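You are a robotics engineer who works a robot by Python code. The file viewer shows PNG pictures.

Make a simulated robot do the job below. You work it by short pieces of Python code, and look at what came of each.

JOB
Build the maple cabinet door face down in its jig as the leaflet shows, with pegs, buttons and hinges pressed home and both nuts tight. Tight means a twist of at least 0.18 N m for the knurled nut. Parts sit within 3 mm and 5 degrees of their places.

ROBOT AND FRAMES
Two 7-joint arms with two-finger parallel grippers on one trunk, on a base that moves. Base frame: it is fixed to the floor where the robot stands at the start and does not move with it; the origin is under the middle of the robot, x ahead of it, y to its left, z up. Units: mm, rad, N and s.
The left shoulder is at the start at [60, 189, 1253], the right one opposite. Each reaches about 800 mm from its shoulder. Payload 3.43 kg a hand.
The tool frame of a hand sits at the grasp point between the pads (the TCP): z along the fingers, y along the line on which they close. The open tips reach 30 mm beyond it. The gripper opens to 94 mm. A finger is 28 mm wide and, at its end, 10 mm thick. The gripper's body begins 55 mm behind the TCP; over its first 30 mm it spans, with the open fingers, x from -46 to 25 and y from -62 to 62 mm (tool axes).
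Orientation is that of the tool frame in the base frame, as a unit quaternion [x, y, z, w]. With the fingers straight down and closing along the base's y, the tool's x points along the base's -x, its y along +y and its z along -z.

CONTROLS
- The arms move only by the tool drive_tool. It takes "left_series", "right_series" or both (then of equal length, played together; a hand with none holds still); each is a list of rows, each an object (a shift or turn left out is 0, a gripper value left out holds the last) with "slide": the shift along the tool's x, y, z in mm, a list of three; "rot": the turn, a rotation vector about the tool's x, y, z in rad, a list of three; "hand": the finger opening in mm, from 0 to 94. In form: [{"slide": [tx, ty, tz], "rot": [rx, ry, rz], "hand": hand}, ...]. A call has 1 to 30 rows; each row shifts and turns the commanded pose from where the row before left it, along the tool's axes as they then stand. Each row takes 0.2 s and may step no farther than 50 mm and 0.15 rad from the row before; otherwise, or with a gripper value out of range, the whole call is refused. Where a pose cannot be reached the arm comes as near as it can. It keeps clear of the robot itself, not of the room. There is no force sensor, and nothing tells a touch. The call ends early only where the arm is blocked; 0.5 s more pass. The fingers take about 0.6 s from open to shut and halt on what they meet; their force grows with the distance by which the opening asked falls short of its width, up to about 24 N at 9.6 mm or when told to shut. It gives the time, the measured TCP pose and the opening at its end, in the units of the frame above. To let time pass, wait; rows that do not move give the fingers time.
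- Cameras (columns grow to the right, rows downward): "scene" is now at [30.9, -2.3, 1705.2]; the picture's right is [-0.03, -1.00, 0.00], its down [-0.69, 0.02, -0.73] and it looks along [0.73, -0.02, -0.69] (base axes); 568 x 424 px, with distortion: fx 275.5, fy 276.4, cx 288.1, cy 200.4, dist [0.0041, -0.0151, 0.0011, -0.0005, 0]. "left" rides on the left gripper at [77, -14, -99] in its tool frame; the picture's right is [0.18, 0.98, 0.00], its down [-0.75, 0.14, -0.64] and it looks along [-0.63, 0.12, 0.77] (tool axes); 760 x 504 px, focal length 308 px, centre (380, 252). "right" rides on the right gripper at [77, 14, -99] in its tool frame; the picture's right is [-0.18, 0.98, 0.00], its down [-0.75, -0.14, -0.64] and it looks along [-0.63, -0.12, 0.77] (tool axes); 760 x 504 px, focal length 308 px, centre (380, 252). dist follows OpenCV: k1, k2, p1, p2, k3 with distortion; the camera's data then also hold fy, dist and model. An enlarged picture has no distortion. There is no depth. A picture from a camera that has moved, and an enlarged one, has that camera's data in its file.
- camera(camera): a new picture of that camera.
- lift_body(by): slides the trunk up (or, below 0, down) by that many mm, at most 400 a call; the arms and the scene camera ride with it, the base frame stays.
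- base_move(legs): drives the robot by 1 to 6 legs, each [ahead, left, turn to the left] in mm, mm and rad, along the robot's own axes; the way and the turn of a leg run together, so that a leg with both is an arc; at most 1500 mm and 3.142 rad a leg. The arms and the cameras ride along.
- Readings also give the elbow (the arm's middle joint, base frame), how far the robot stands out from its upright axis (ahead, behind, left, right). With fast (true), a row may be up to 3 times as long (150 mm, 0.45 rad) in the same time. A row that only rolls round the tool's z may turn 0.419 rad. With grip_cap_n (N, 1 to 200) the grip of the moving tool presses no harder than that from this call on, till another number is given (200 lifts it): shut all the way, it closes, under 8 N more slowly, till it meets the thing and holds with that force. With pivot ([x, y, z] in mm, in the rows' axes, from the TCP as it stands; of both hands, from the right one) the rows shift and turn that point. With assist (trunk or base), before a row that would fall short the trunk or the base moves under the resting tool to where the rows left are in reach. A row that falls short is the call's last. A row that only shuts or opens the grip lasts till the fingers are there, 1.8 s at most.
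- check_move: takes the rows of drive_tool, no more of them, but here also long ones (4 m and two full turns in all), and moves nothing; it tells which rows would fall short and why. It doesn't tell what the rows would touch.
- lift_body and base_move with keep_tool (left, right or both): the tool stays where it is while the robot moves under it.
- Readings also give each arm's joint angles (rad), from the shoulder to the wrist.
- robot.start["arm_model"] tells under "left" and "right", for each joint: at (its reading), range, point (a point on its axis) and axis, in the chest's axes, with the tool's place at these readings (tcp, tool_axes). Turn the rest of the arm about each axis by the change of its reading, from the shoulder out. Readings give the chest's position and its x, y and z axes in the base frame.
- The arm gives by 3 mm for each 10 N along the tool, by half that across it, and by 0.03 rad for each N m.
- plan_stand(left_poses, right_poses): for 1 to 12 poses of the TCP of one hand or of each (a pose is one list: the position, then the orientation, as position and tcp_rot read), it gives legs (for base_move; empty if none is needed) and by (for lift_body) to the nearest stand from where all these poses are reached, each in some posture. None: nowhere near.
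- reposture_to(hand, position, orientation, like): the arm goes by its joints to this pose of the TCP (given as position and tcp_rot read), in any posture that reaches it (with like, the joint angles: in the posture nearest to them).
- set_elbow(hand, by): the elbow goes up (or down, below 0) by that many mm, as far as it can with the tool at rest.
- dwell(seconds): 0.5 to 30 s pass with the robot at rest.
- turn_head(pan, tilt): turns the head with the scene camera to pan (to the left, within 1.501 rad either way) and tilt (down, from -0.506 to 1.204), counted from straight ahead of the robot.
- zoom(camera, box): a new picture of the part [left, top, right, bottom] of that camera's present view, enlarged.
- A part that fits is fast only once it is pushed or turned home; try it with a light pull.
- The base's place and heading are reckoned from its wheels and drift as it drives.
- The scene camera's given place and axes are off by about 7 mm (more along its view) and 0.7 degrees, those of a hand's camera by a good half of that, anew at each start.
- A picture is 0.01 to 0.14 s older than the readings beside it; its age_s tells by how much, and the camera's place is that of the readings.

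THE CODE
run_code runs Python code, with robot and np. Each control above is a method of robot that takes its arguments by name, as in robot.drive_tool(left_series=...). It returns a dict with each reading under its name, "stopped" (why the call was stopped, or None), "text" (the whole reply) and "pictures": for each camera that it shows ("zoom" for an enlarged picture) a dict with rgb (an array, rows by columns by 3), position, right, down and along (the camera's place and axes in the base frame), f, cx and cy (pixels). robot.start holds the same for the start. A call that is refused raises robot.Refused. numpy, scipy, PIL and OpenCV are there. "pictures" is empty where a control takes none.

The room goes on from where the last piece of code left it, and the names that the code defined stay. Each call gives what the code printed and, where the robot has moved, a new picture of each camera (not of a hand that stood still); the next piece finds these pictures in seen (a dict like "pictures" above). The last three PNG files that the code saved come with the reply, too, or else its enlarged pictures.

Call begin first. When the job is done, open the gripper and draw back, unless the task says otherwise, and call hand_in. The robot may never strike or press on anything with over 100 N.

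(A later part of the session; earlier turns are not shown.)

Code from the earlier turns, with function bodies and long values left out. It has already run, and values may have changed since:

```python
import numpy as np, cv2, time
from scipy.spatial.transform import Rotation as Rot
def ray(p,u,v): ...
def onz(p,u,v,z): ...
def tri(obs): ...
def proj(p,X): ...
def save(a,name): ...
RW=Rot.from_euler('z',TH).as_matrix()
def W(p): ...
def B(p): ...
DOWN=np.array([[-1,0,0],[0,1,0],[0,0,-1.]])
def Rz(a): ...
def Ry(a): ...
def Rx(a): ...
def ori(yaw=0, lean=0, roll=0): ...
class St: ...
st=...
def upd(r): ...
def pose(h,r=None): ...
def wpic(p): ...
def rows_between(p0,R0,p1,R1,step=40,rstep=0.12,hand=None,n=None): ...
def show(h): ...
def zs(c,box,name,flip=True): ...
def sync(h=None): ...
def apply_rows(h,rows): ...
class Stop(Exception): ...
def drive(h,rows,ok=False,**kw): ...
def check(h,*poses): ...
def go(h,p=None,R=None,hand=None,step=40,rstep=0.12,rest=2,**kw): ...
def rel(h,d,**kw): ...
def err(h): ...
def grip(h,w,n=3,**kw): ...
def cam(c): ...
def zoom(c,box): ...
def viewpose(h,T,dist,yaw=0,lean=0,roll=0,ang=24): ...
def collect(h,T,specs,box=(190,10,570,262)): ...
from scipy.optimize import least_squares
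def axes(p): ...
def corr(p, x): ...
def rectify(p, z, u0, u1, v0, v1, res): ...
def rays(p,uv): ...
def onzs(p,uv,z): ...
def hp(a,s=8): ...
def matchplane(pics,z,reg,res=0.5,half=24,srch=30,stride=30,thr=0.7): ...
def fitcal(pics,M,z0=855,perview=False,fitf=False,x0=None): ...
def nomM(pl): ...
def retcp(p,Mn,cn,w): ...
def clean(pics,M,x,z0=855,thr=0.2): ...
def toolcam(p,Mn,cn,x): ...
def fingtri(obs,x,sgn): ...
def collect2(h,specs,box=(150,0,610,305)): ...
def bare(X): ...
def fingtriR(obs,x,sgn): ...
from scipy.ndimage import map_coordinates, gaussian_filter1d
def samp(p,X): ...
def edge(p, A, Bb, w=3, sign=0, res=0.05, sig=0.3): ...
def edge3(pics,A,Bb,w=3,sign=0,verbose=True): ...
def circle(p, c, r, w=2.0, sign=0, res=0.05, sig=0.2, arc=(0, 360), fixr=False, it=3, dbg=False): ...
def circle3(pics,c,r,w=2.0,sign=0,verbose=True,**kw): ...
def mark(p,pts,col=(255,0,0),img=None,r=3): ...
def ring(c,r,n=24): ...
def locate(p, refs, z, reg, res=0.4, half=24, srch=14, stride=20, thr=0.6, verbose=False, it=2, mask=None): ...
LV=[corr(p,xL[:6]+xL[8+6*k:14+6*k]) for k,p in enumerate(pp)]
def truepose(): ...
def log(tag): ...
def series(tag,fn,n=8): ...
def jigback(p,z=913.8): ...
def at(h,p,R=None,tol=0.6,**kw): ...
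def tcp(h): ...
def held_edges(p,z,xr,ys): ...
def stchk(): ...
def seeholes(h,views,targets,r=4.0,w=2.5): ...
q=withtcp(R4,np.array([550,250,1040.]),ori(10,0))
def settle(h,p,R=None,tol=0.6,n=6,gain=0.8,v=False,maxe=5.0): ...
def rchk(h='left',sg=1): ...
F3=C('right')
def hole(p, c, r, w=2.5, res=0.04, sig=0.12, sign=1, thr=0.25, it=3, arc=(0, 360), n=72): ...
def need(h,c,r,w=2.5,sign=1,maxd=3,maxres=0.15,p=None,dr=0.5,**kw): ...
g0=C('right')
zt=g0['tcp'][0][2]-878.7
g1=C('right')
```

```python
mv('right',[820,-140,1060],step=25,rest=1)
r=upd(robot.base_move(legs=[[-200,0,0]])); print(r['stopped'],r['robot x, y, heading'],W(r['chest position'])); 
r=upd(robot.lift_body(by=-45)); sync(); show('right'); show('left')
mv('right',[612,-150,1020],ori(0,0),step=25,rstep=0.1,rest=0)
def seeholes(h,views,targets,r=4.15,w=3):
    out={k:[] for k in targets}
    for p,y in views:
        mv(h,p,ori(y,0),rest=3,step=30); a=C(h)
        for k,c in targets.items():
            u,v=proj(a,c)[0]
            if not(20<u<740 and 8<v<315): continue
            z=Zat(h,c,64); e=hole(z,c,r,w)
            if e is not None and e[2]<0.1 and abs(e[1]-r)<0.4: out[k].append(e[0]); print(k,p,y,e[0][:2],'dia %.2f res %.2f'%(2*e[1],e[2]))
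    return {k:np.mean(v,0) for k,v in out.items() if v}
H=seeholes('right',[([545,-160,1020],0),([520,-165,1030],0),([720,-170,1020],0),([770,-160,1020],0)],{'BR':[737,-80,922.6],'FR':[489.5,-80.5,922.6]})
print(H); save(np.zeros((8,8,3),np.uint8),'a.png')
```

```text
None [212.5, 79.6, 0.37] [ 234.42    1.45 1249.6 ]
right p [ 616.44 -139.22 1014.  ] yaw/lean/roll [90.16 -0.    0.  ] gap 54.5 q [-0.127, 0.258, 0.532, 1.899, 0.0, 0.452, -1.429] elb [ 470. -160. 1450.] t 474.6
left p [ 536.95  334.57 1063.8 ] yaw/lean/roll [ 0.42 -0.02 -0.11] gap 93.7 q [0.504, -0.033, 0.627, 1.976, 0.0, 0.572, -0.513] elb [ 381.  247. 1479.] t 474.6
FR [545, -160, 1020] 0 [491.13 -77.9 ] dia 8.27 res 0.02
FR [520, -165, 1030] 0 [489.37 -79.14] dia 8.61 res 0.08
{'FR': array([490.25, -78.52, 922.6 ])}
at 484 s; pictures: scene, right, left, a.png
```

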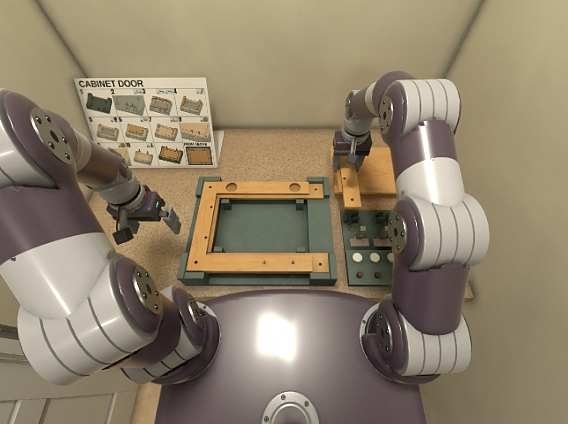

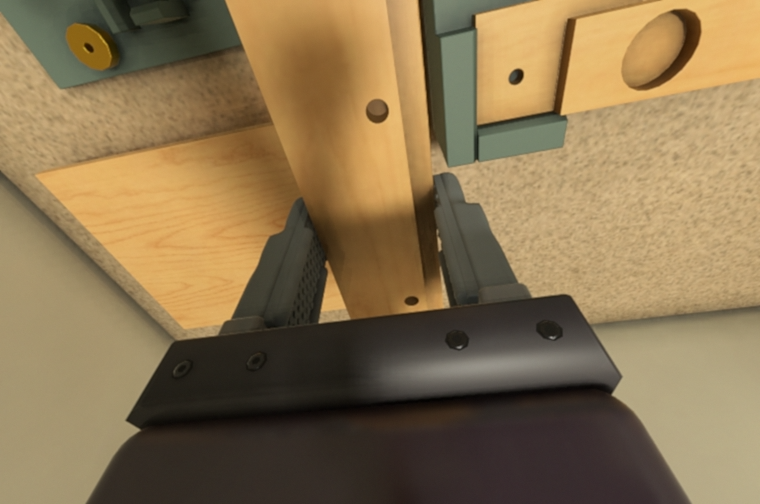

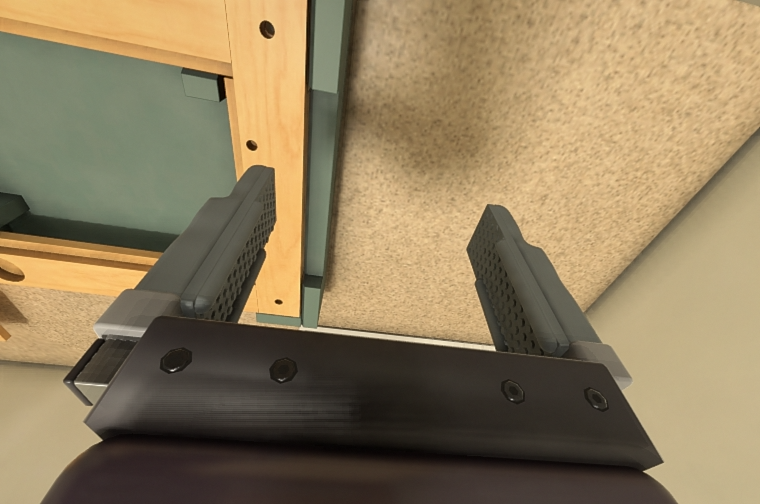

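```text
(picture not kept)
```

```python
P0=np.zeros(3)
def W(p): return RW.T@(np.array(p,float)-P0)
def B(p): return RW@np.array(p,float)+P0
def wpic(p):
    q=dict(p); q['position']=W(p['position'])
    for k in ('right','down','along'): q[k]=RW.T@np.array(p[k])
    return q
def rereg(views=(([580,380,1050],0),([560,400,1060],15),([600,370,1050],-20),([570,350,1070],5),([590,390,1040],0))):
    global P0,RW
    D=[];Y=[];Q=[]
    for p,y in views:
        mv('left',p,ori(y,0),rest=3); z=Z('left',(190,10,570,262))
        q=locate(z,[LV[11]],860.34,(490,690,310,500),srch=26,verbose=False)
        D.append(q['tcp'][0]-z['tcp'][0]); Y.append(np.degrees(Rot.from_matrix(q['tcp'][1]@z['tcp'][1].T).as_rotvec())); Q.append(z['tcp'][0])
    D=np.array(D);Y=np.array(Y);Q=np.mean(Q,0); print('shift',D.mean(0),D.std(0),'turn',Y.mean(0),Y.std(0))
    d=D.mean(0)*[1,1,0]; Rr=Rz(Y.mean(0)[2])
    # new = Rr@(old-Q)+Q+d
    bq=B(Q); RW=RW@Rr.T; P0=bq-RW@(Q+d); sync()
rereg(); rereg()
H=seeholes('right',[([770,-160,1020],0),([740,-170,1020],0),([545,-160,1020],0),([530,-165,1020],0)],{'BR':[737,-80,922.6],'FR':[489.5,-80.5,922.6]})
print(H); save(np.zeros((8,8,3),np.uint8),'a.png')
```

```text
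shift [ 2.56 -3.24  0.01] [0.7  0.33 0.47] turn [ 0.03 -0.01 -0.52] [0.04 0.04 0.04]
shift [-0.22 -0.21  0.18] [0.34 0.72 0.31] turn [ 0.03 -0.02  0.  ] [0.04 0.02 0.04]
BR [770, -160, 1020] 0 [734.2  -79.55] dia 8.27 res 0.02
BR [740, -170, 1020] 0 [734.98 -78.93] dia 8.24 res 0.02
FR [545, -160, 1020] 0 [488.95 -79.05] dia 8.31 res 0.02
FR [530, -165, 1020] 0 [489.11 -79.21] dia 8.32 res 0.02
{'BR': array([734.59, -79.24, 922.6 ]), 'FR': array([489.03, -79.13, 922.6 ])}
at 504 s; pictures: scene, right, left, a.png
```

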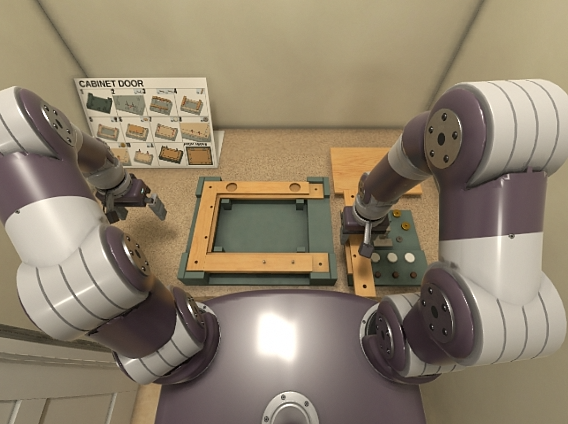

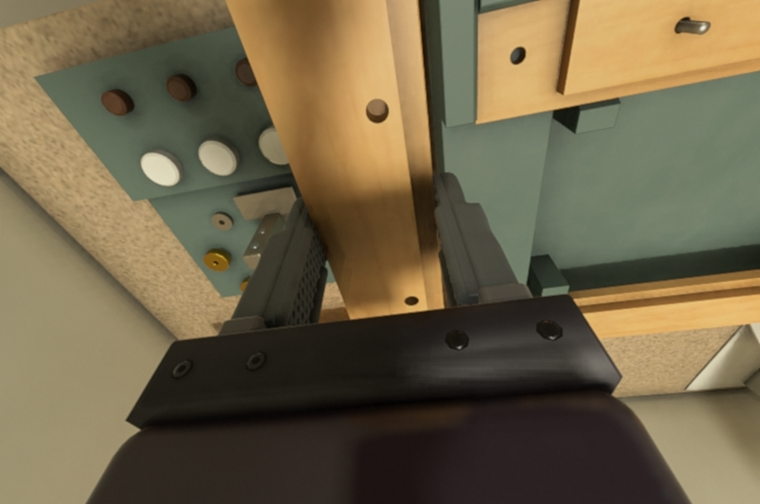

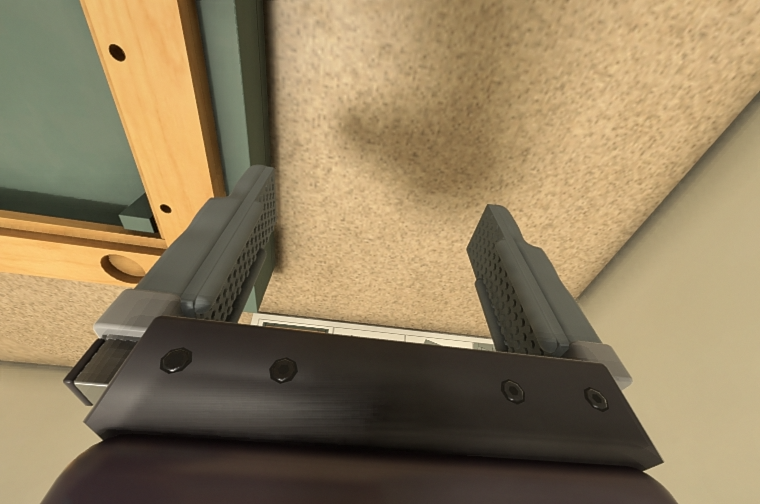

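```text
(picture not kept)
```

```python
def rchk():
    g=C('right'); q=intool(g); a=hole(q,[49.4,9.2,zt],3.9,2); b=circle(q,[-50.7,9.2,zt],3.5,2,sign=1)
    e=Rot.from_matrix(g['tcp'][1]@DOWN.T).as_euler('ZYX',degrees=True)
    print(g['tcp'][0],e,a[0][:2],round(a[1],2),b[0][:2],round(b[1],2)); return g
mv('right',[610.8,-73.9,1010],ori(0,0),step=25,rest=0)
print(at('right',[610.8,-73.9,975],ori(0.0,0),step=15)); rchk(); show('right')
print(at('right',[610.8,-73.9,959],ori(0.0,0),step=8,tol=0.5)); rchk()
rel('right',[0,0,-8],step=4,rest=1); rchk()
```

```text
[0.65 0.24 0.55]
[611.45 -73.66 975.55] [ 0.02 -0.08 -0.02] [49.55  9.22] 3.91 [-50.54   9.05] 3.31
right p [612.05 -73.69 975.5 ] yaw/lean/roll [ 0.01  0.11 -0.02] gap 54.5 q [-0.333, 0.368, 0.588, 1.805, 0.003, 0.377, 0.339] elb [ 484. -121. 1418.] t 511.4
[ 0.22 -0.49  0.35]
[611.02 -74.39 959.35] [-0.01 -0.08 -0.01] [49.55  9.22] 3.91 [-50.53   9.06] 3.31
[610.76 -74.1  952.73] [-0.02  0.24  0.07] [48.49  9.07] 3.95 [-48.97   9.19] 3.23
at 514 s; pictures: scene, right
```

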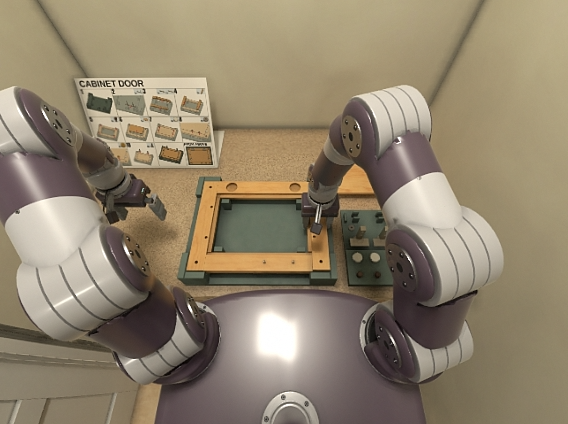

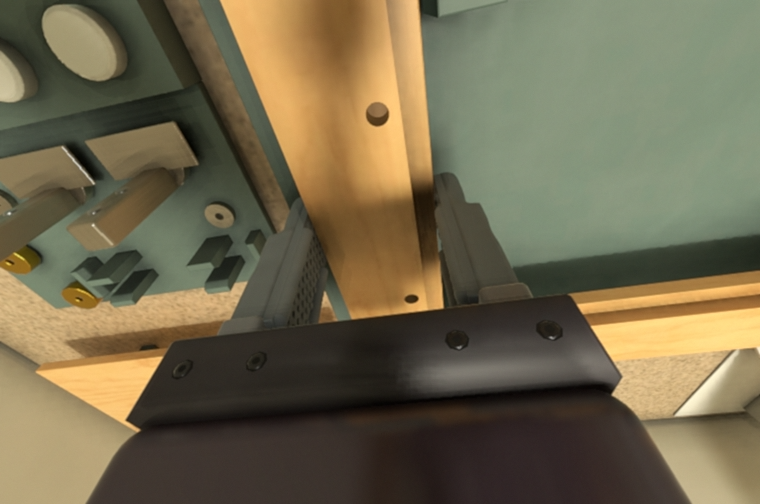

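```python
s=zoom('scene',(280,225,370,292))
s=zoom('scene',(275,160,365,227))
```

```text
at 514 s; pictures: 899_zoom.png, 900_zoom.png
```

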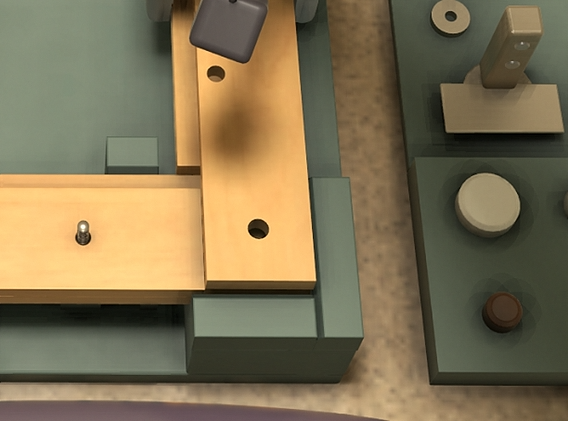

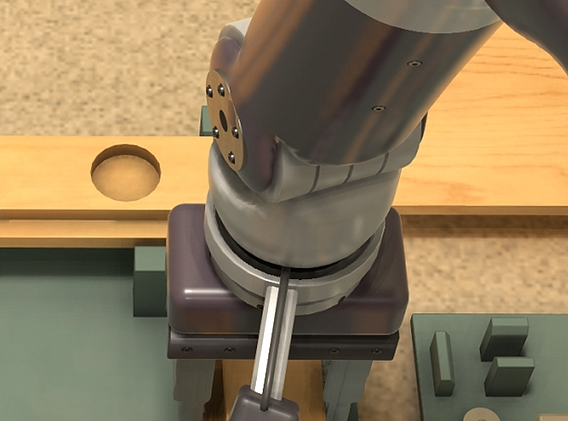

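```python
go('right',st.cmd['right'][0]+[0,-0.7,0.5],ori(0.25,0),rest=1); rchk()
rel('right',[0,0,-3],step=3,rest=1); rchk()
s=zoom('scene',(280,225,370,292))
```

```text
[610.73 -74.08 952.74] [-0.02  0.24  0.07] [48.46  9.08] 3.95 [-48.96   9.22] 3.22
[610.63 -74.09 952.65] [-0.02  0.22  0.07] [48.43  9.07] 3.96 [-48.93   9.24] 3.23
at 515 s; pictures: scene, 905_zoom.png
```

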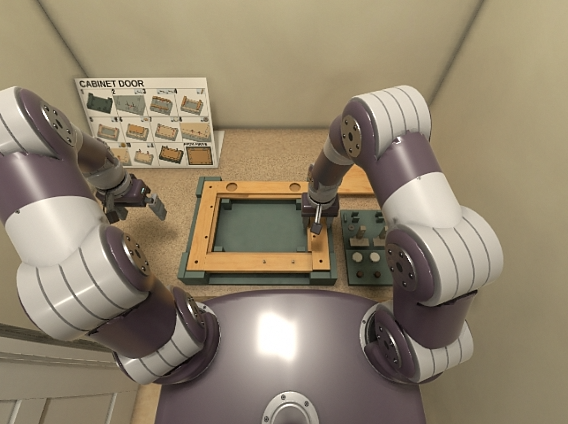

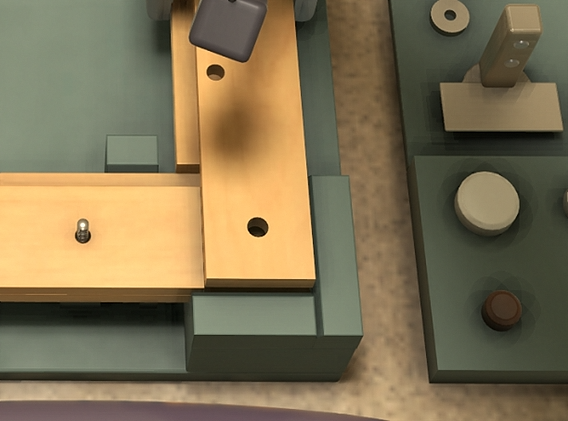

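```python
rel('right',[0,0,6],step=3,rest=2); g=rchk()
t=g['tcp'][0]
rel('right',[0,-75.2-t[1],0],rest=1); g=rchk()
t=g['tcp'][0]
rel('right',[0,0,950-t[2]],step=3,rest=1); g=rchk()
s=zoom('scene',(280,225,370,292))
```

```text
[608.83 -75.38 954.31] [0.22 0.26 0.14] [48.41  9.09] 3.96 [-48.93   9.23] 3.23
[608.85 -75.48 954.37] [0.23 0.26 0.15] [48.41  9.08] 3.96 [-48.91   9.22] 3.23
[610.75 -74.79 953.09] [0.11 0.1  0.21] [48.43  9.07] 3.96 [-48.95   9.21] 3.23
at 517 s; pictures: scene, 913_zoom.png
```

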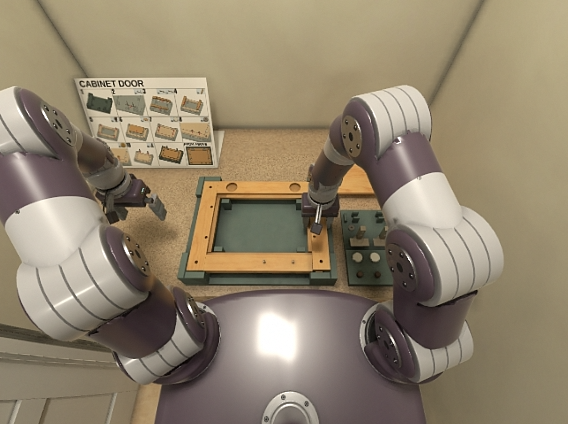

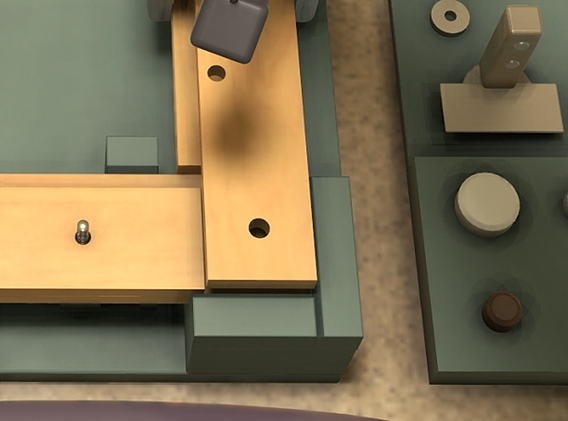

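```python
rel('right',[0,0,2],rest=0); grip('right',76,n=2); rel('right',[0,0,30],step=10,rest=0); rel('right',[0,0,40],hand=94,rest=0)
mv('right',[545,-71,1010],ori(0,0),rest=4); K1=Zat('right',[495,-75,935],110)
save(flip(K1),'a.png'); save(top(K1,931.6,455,545,-120,-25,0.1,5),'b.png')
```

```text
at 522 s; pictures: scene, right, a.png, b.png
```

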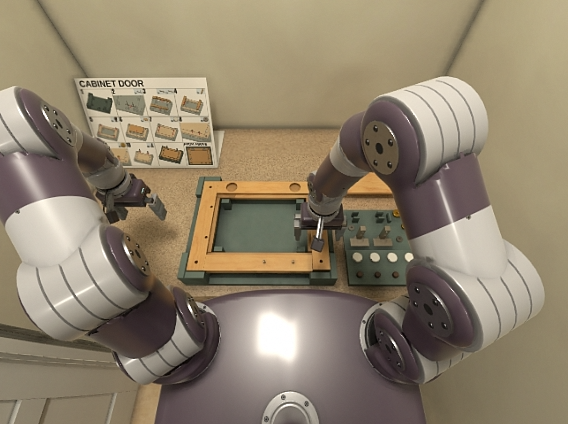

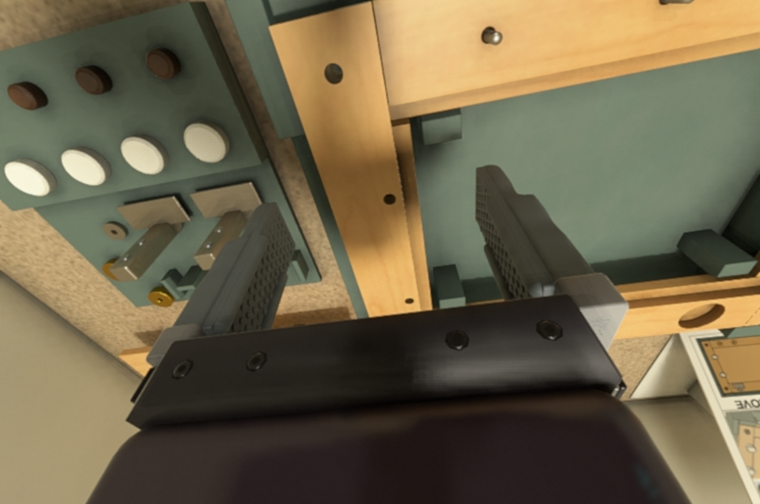

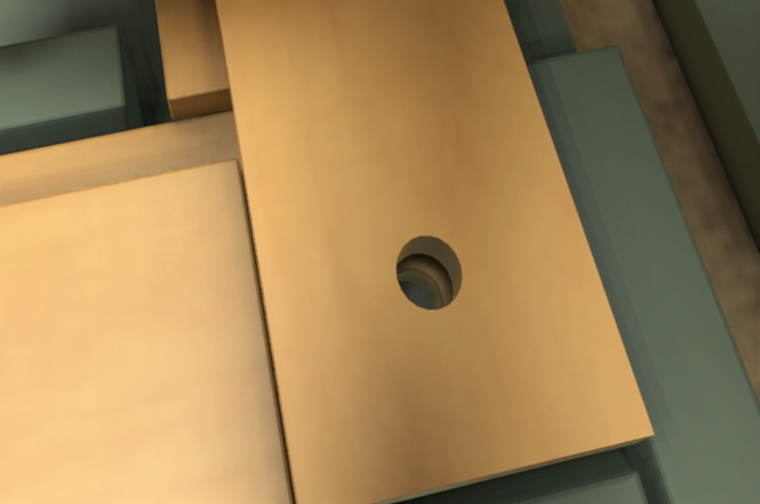

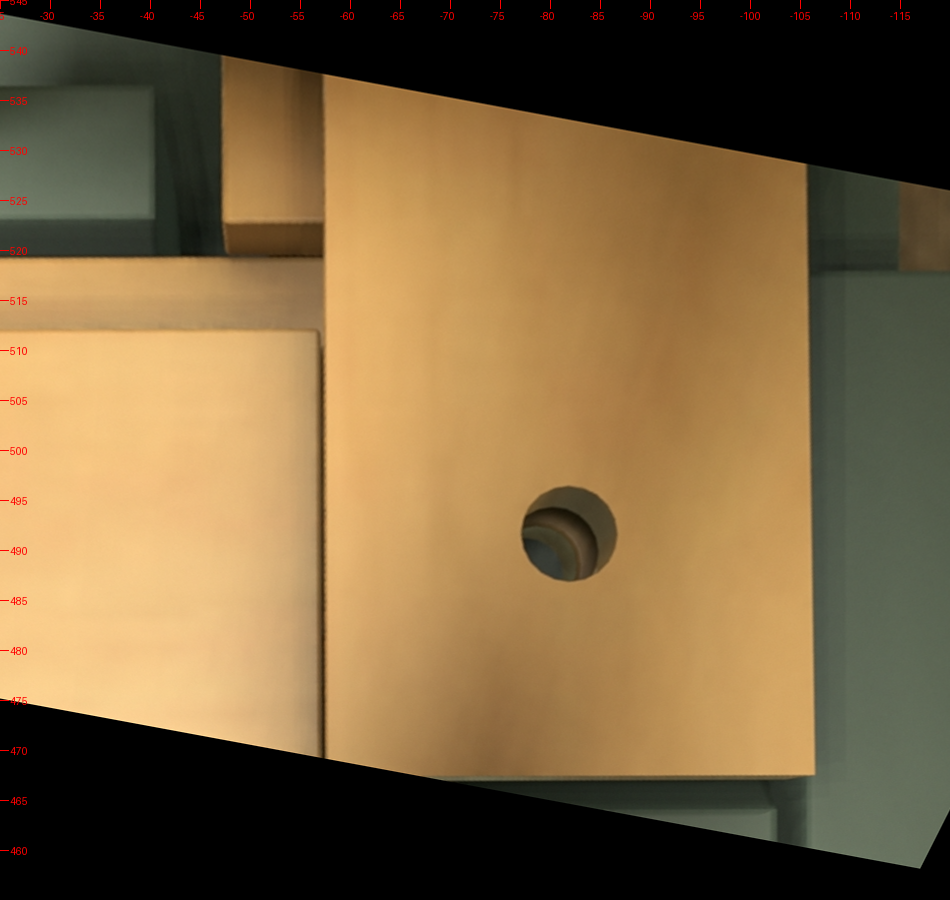

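```python
mv('right',[770,-71,1010],ori(0,0),rest=4); K2=Zat('right',[730,-75,931],120)
save(flip(K2),'a.png'); save(top(K2,931.6,685,780,-120,-25,0.1,5),'b.png'); print(K2['position'])
```

```text
[ 686.3   -58.69 1111.73]
at 524 s; pictures: scene, right, a.png, b.png
```

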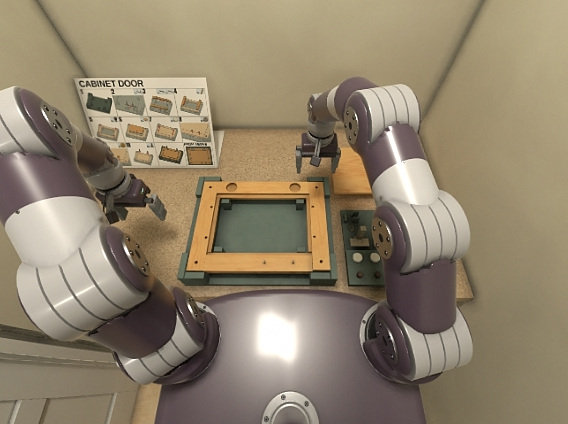

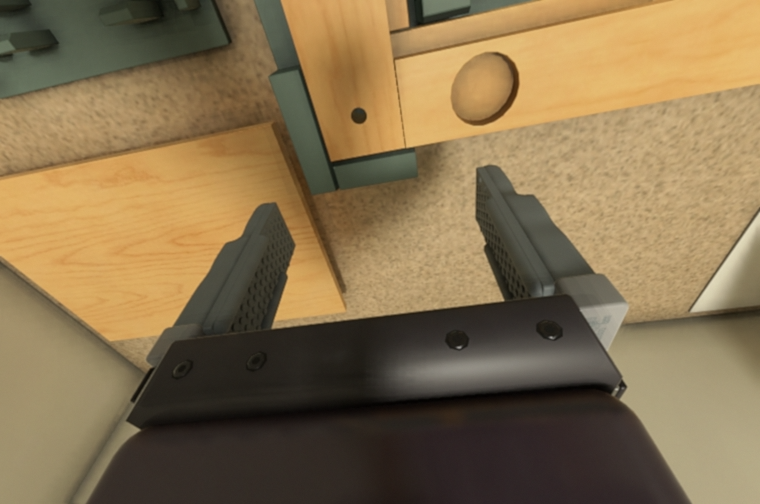

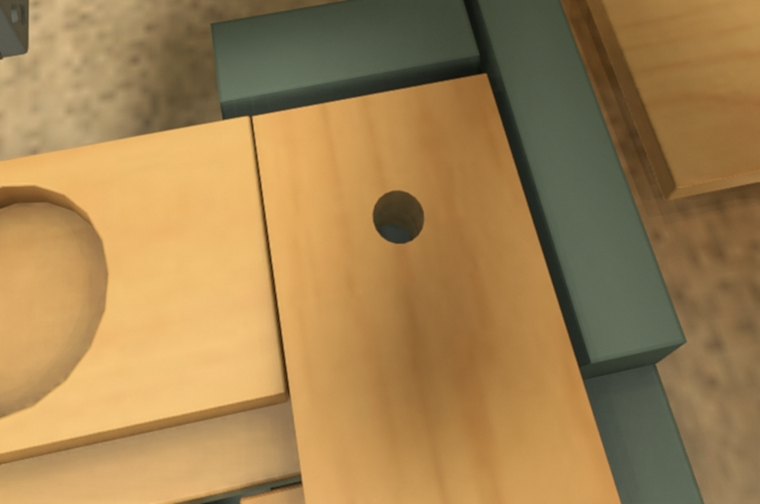

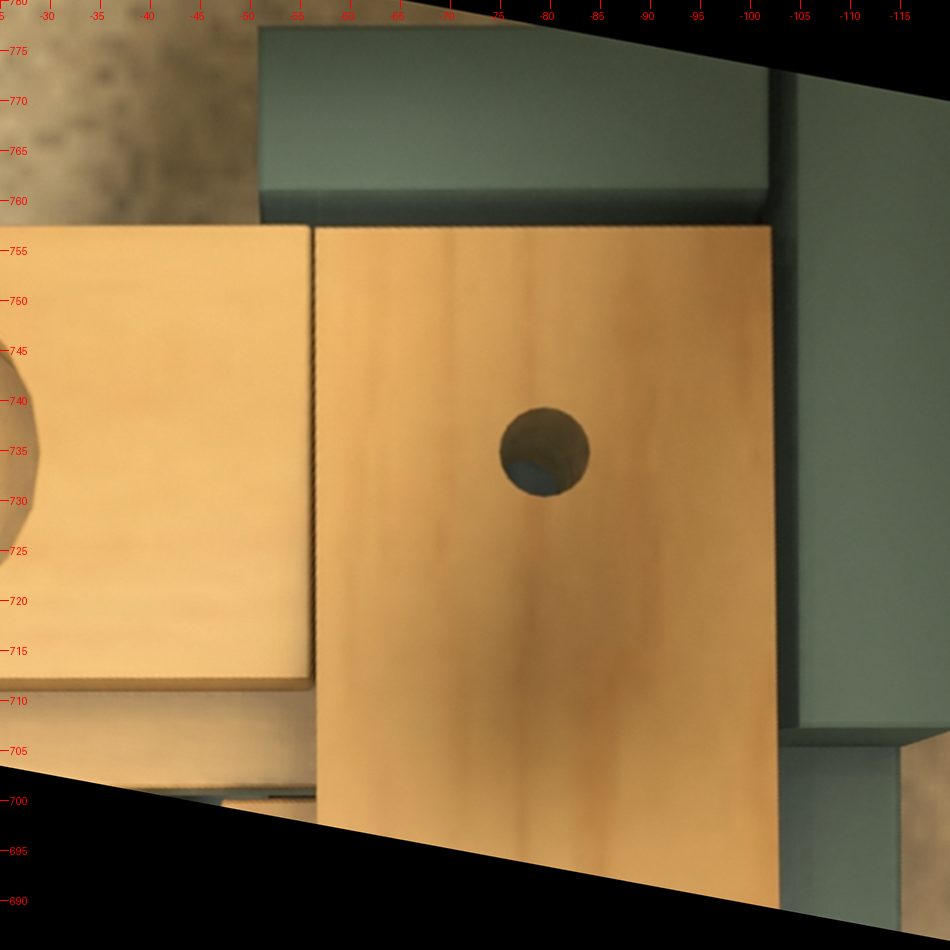

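```python
mv('right',[560,10,1000],ori(0,0),hand=0,step=30,rest=0)
print(at('right',[544,10,947],ori(0,0),step=15))
def peek():
    p=C('right'); t=p['tcp'][0]
    e=edge(p,[512,30,932],[512,70,932],3); f=edge(p,[489,-102,932],[510,-102,932],9)
    print(t,'stile inner edge u',None if e is None else e[0][0].round(2),'rail outer edge v',None if f is None else f[0][1].round(2)); return p
peek()
for k in range(4):
    rel('right',[-2,0,0],rest=1); p=peek()
s=zoom('scene',(280,225,370,292))
```

```text
[ 0.26 -0.56  0.  ]
[544.26   9.44 947.  ] stile inner edge u 511.05 rail outer edge v -103.8
[542.65   8.81 947.18] stile inner edge u 511.55 rail outer edge v -103.1
[539.35   9.58 948.26] stile inner edge u 511.65 rail outer edge v -105.25
[538.09   9.58 947.42] stile inner edge u 511.3 rail outer edge v -102.4
[536.33  10.22 948.04] stile inner edge u 511.7 rail outer edge v -93.55
at 530 s; pictures: scene, right, 941_zoom.png
```

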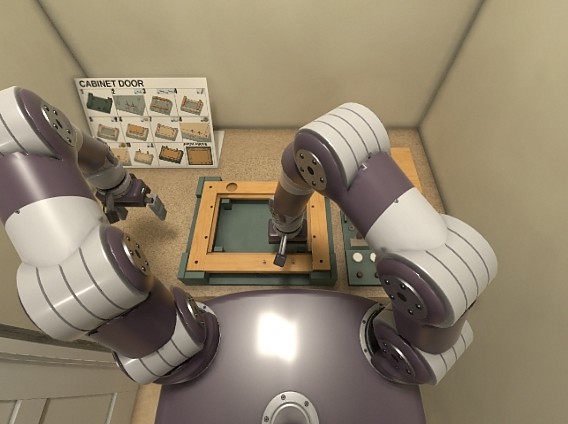

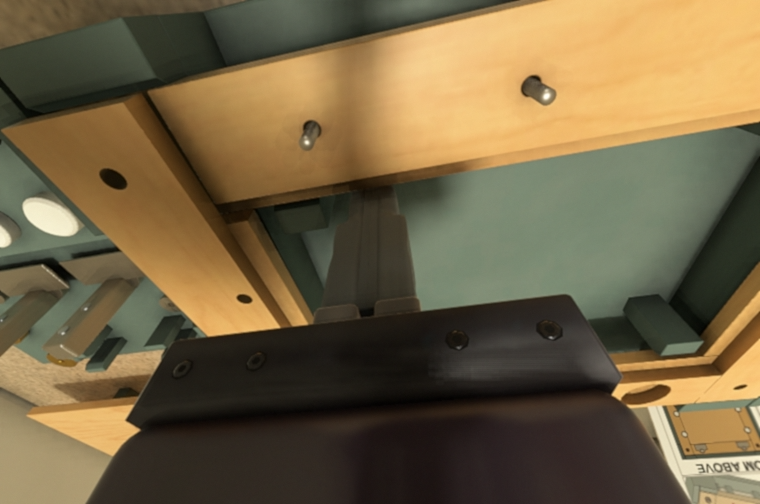

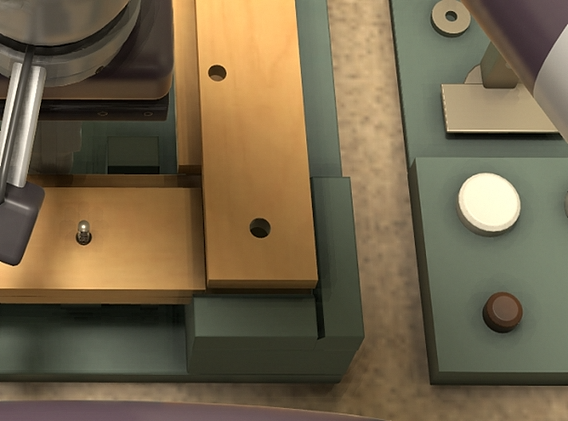

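```python
for k in range(2):
    rel('right',[-1.5,0,0],rest=1); p=peek()
s=zoom('scene',(280,225,370,292))
```

```text
[535.56   8.87 948.44] stile inner edge u 511.9 rail outer edge v -102.05
[535.36   8.49 948.17] stile inner edge u 511.65 rail outer edge v -94.25
at 531 s; pictures: scene, 947_zoom.png
```

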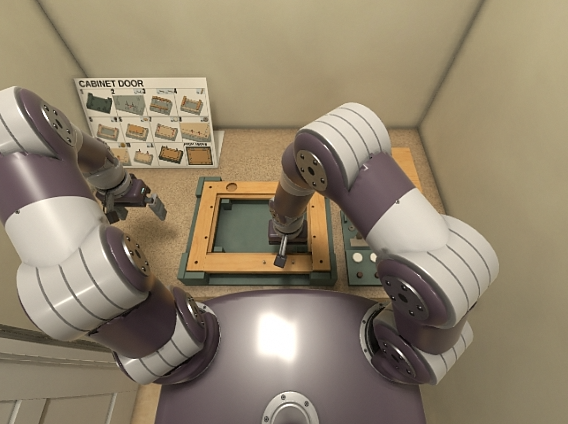

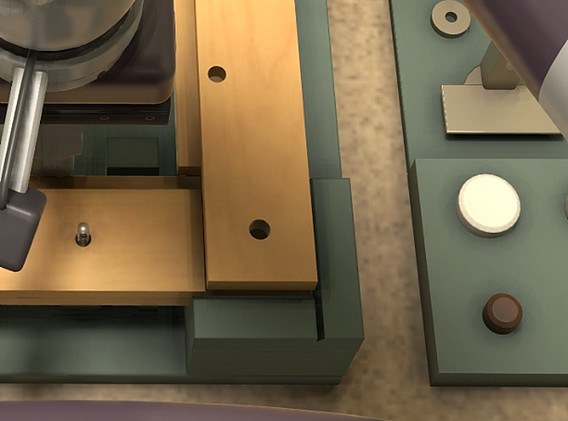

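```python
rel('right',[0,3,0],step=1.5,rest=1); p=peek()
s=zoom('scene',(280,225,370,292))
```

```text
[534.57  11.9  949.46] stile inner edge u 511.35 rail outer edge v -103.15
at 531 s; pictures: scene, 951_zoom.png
```

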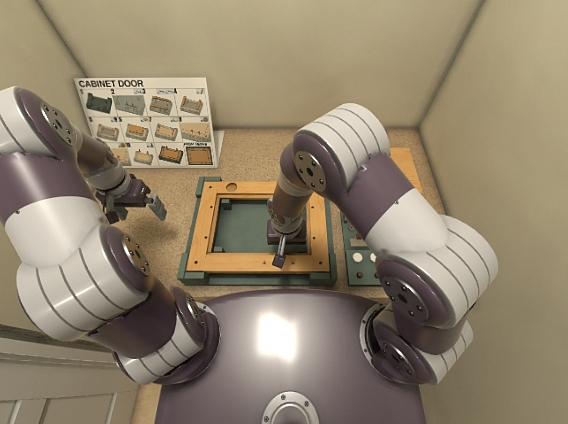

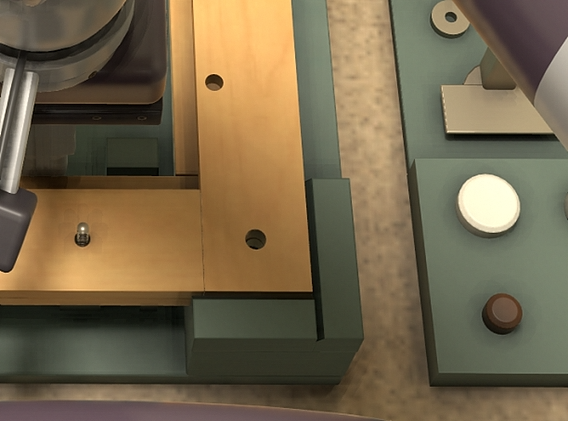

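```python
rel('right',[8,0,0],step=4,rest=0); rel('right',[0,0,60],step=20,rest=0)
mv('right',[555,-93,1000],ori(0,0),hand=60,rest=4); K1=Zat('right',[489,-79,932],64); print(hole(K1,[489,-79,932],4.4))
mv('right',[785,-93,1000],ori(0,0),rest=4); K2=Zat('right',[735,-79,932],64); print(hole(K2,[735,-79,932],4.4))
save(np.hstack([flip(K1),flip(K2)]),'a.png')
mv('right',[620,-200,1020],ori(0,0),rest=0)
PV=[]
for p,o in [([490,-230,985],(0,0)),([480,-300,985],(0,0)),([480,-240,985],(-90,0)),([480,-260,985],(60,0))]:
    t=check('right',(p,ori(*o)))
    if not t.startswith('every'): print(p,t); continue
    mv('right',p,ori(*o),rest=4); PV.append(Z('right',(190,10,570,262))); show('right')
save(np.vstack([flip(PV[0]),flip(PV[2])]),'b.png')
```

```text
(array([489.59, -79.12, 932.  ]), 4.496094878220162, 0.003666128643306621)
(array([734.63, -78.84, 932.  ]), 4.464620369048244, 0.005775954514639636)
[490, -230, 985] right hand would fall short: row 1 (row 1: the arm would meet the robot's body; short by 9.0 mm and 0.0 rad; the last pose is in reach with the trunk moved by -50.0 mm; with assist the robot looks for a place from which the rows are in reach)
right p [ 478.14 -296.84  986.9 ] yaw/lean/roll [ 0.12 -0.34  0.06] gap 60.0 q [0.531, 0.035, 0.754, 2.196, -0.017, 0.162, -0.508] elb [ 413. -262. 1454.] t 540.2
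right p [ 484.29 -244.96  985.7 ] yaw/lean/roll [-89.94   0.22  -0.12] gap 60.0 q [0.29, -0.019, 0.799, 2.232, -0.019, 0.127, 1.307] elb [ 417. -223. 1455.] t 544.0
[480, -260, 985] right hand would fall short: row 4, 5, 6, 7 (row 4: the arm would meet the robot's body; short by 3.0 mm and 0.314 rad; another posture of the arm reaches the last pose; with assist the robot looks for a place from which the rows are in reach)
Traceback (most recent call last):
  File "code85", line 12, in <module>
    save(np.vstack([flip(PV[0]),flip(PV[2])]),'b.png')
                                     ~~^^^
IndexError: list index out of range
at 544 s; pictures: scene, right, a.png
```

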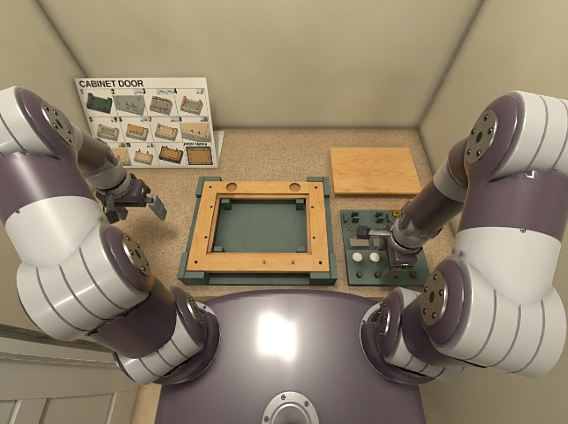

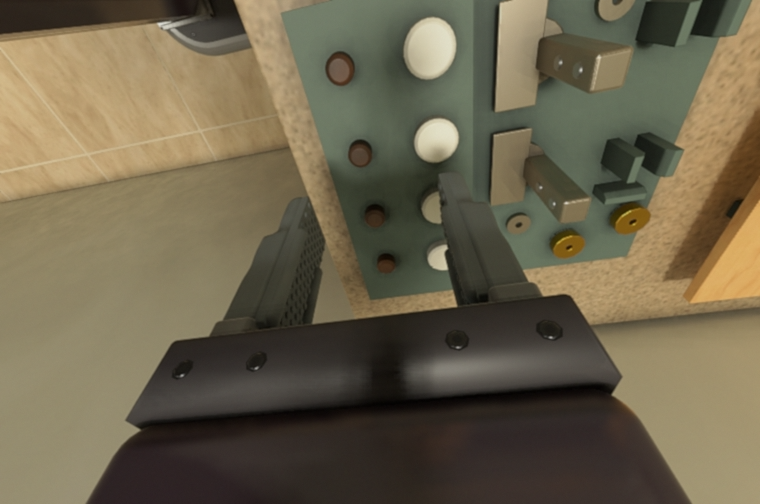

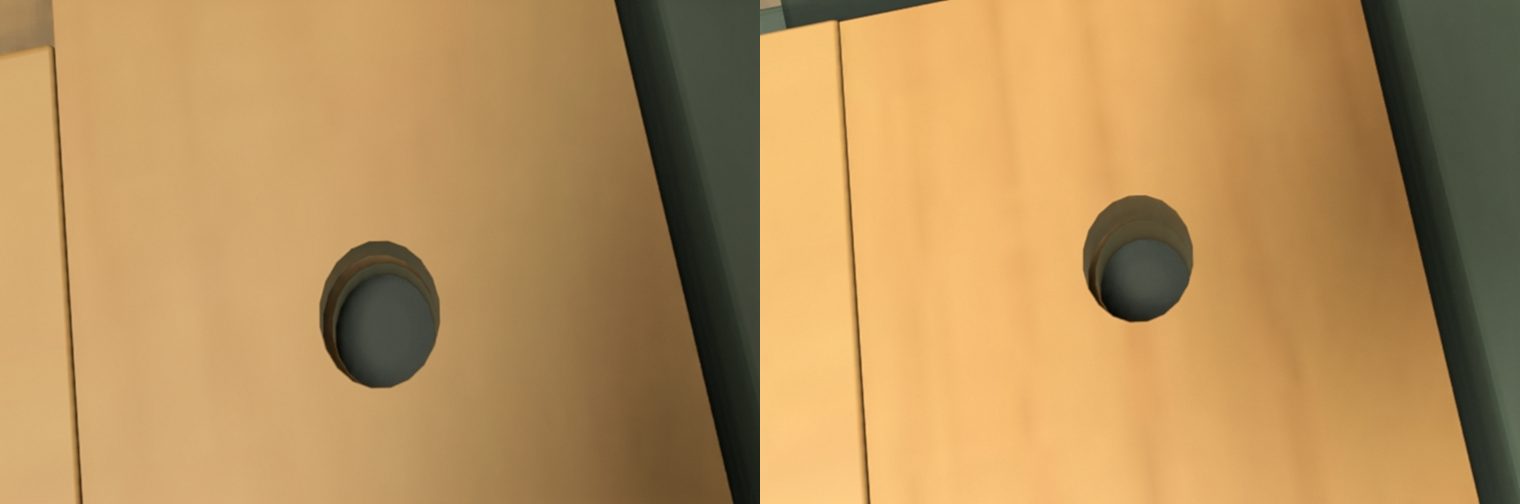

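```python
mv('right',[520,-260,1030],ori(0,0),rest=0)
r=upd(robot.base_move(legs=[[-75,0,0]])); print(r['stopped'],r['robot x, y, heading'],W(r['chest position'])); sync()
rereg()
PV=[]
for p,o in [([490,-230,985],(0,0)),([480,-300,985],(0,0)),([480,-240,985],(-90,0)),([480,-260,985],(70,0))]:
    t=check('right',(p,ori(*o)))
    if not t.startswith('every'): print(p,t); continue
    mv('right',p,ori(*o),rest=4); PV.append(Z('right',(190,10,570,262))); show('right')
save(np.vstack([flip(PV[0]),flip(PV[2])]),'b.png')
```

```text
None [140.0, 51.5, 0.372] [ 152.07    0.57 1208.5 ]
shift [ 0.92  0.06 -0.16] [0.35 0.26 0.33] turn [ 0.07 -0.03 -0.06] [0.06 0.04 0.03]
right p [ 489.74 -227.51  985.6 ] yaw/lean/roll [ 0.31 -0.13 -0.09] gap 60.0 q [0.152, 0.178, 0.686, 2.005, -0.003, 0.272, -0.145] elb [ 382. -212. 1440.] t 558.4
right p [ 482.19 -302.08  987.1 ] yaw/lean/roll [-0.16 -0.13 -0.09] gap 60.0 q [0.415, 0.204, 0.667, 1.967, -0.003, 0.304, -0.4] elb [ 372. -260. 1439.] t 559.7
right p [ 478.98 -239.79  983.9 ] yaw/lean/roll [-90.    -0.22   0.12] gap 60.0 q [0.208, 0.166, 0.684, 2.046, 0.019, 0.241, 1.354] elb [ 378. -218. 1445.] t 563.4
right p [ 479.05 -260.46  981.6 ] yaw/lean/roll [70.19  0.16 -0.  ] gap 60.0 q [0.279, 0.171, 0.696, 2.014, 0.012, 0.258, -1.506] elb [ 379. -234. 1440.] t 569.1
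at 569 s; pictures: scene, right, left, b.png
```

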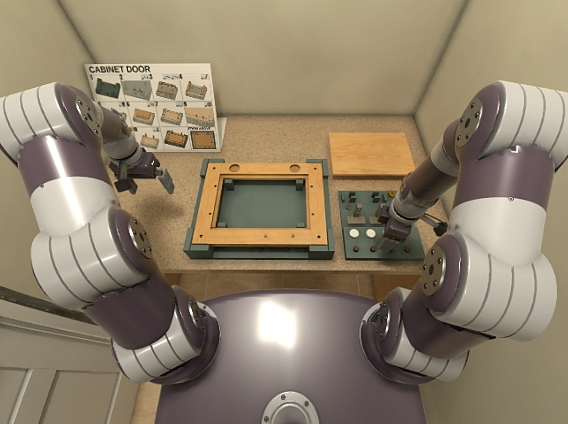

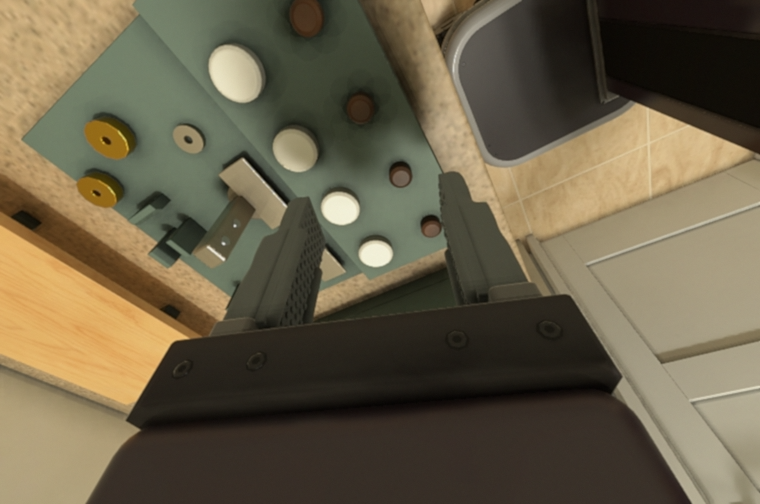

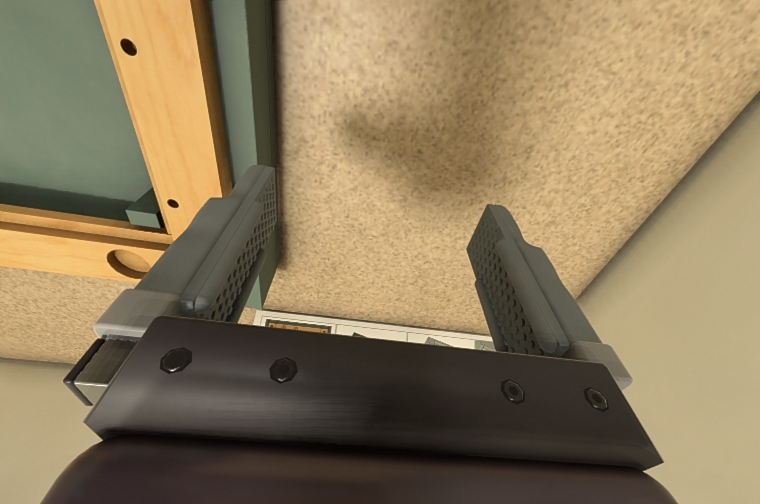

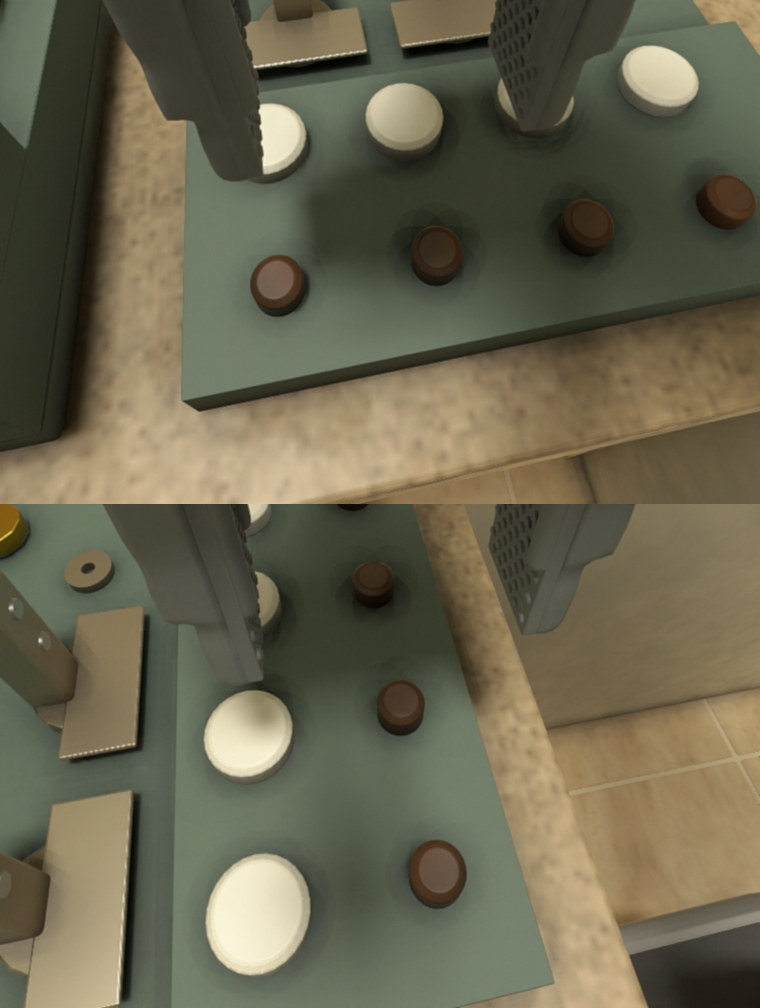

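```python
F=lambda x,y:(759-x,503-y)
print(tri([(PV[0],*F(277,280)),(PV[2],*F(438,365))]))
print(tri([(PV[0],*F(437,249)),(PV[2],*F(401,197))]))
print(tri([(PV[0],*F(588,221)),(PV[2],*F(374,74))]))
save(np.hstack([top(PV[0],892.5,450,500,-360,-170,0.2,10)]),'a.png')
mv('right',[480,-300,1020],ori(0,0),rest=0)
print(check('right',([473,-341,950],ori(0,0)),([473,-341,914],ori(0,0)),([473,-341,1000],ori(0,0)),([735,-79,1000],ori(0,0)),([735,-79,955],ori(0,0))))
print(robot.plan_stand(left_poses=[list(B(p))+list(Rot.from_matrix(RW@ori(-45,0)).as_quat()) for p in ([473,-242,914],[473,-192,914],[736,258,960])])['text'])
```

```text
(array([ 472.24, -191.75,  891.48]), [0.25, 0.25])
(array([ 472.39, -241.24,  892.11]), [0.4, 0.4])
(array([ 472.4 , -290.74,  892.02]), [0.52, 0.52])
every row is in reach
legs: [[75.0, -75.0, 0.0]]
by: -100.0
at 572 s; pictures: scene, right, a.png
```

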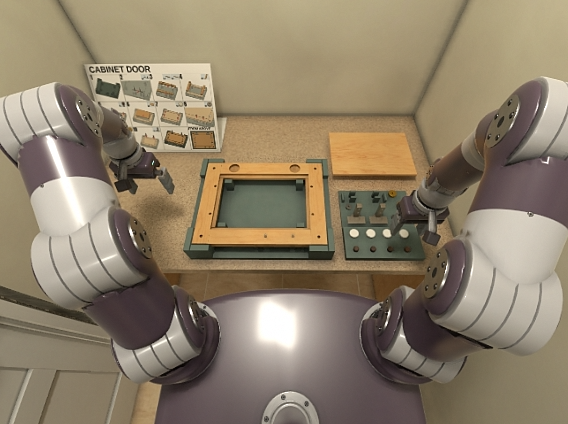

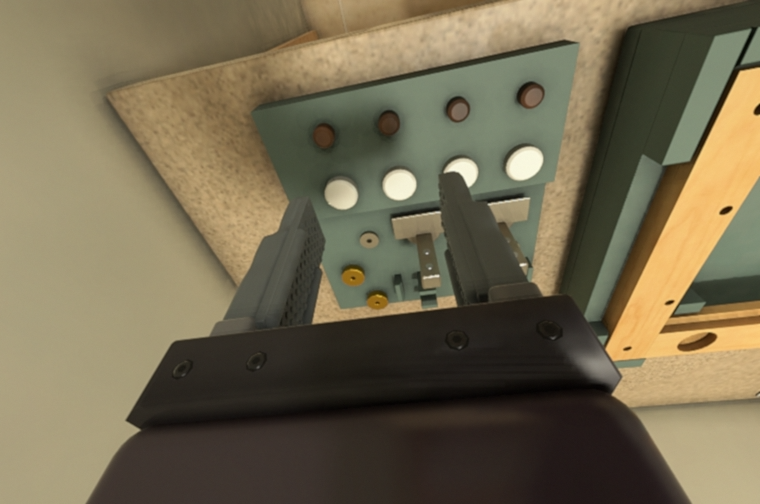

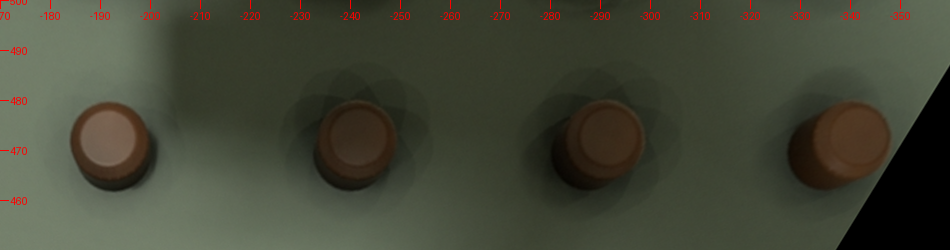

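```python
def fararc(p,c,span=100):
    d=np.array(c[:2])-p['position'][:2]; a=np.degrees(np.arctan2(d[1],d[0])); return (a-span,a+span)
def findpeg(h,c):
    p=Zat(h,c,64); return need(h,c,7.9,w=3,sign=0,p=p,arc=fararc(p,c,85),maxres=0.2,dr=0.6,thr=0.2)
def pickpeg(h,v,yaw=0):
    R=ori(yaw,0); c=np.array([472.4,v,890.5])
    mv(h,[c[0],c[1],990],R,hand=32,rest=0)
    at(h,[c[0],c[1],932],R,step=20,tol=1.0)
    c=findpeg(h,c); print('peg at',c,st.lastfit[1:])
    at(h,[c[0],c[1],918],R,step=8,tol=0.7)
    t=tcp(h); rel(h,[0,0,913.8-t[2]],rest=0); t=tcp(h); print('grip at',t)
    grip(h,0,n=0); g=st.last[h+'_finger_gap']; print('gap',g)
    if not 12<g<17: raise Stop('no peg')
    rel(h,[0,0,24],step=6,rest=0); rel(h,[0,0,60],step=30,rest=1)
    return t
tg=pickpeg('right',-340.7)
q=Z('right',(315,130,445,216)); save(q['rgb'],'a.png')
```

```text
Traceback (most recent call last):
  File "code88", line 17, in <module>
    tg=pickpeg('right',-340.7)
  File "code88", line 10, in pickpeg
    c=findpeg(h,c); print('peg at',c,st.lastfit[1:])
  File "code88", line 5, in findpeg
    p=Zat(h,c,64); return need(h,c,7.9,w=3,sign=0,p=p,arc=fararc(p,c,85),maxres=0.2,dr=0.6,thr=0.2)
                          ~~~~^^^^^^^^^^^^^^^^^^^^^^^^^^^^^^^^^^^^^^^^^^^^^^^^^^^^^^^^^^^^^^^^^^^^^
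  File "code73", line 25, in need
    save(mark(p,ring(c,r)),'fail.png'); raise Stop('circle not found near %s: %s'%(c,e))
                                        ^^^^^^^^^^^^^^^^^^^^^^^^^^^^^^^^^^^^^^^^^^^^^^^^
Stop: circle not found near [ 472.4 -340.7  890.5]: (array([ 473.57, -341.58,  890.5 ]), 9.840041373638874, 0.07260267036051715)
at 577 s; pictures: scene, right, fail.png
```

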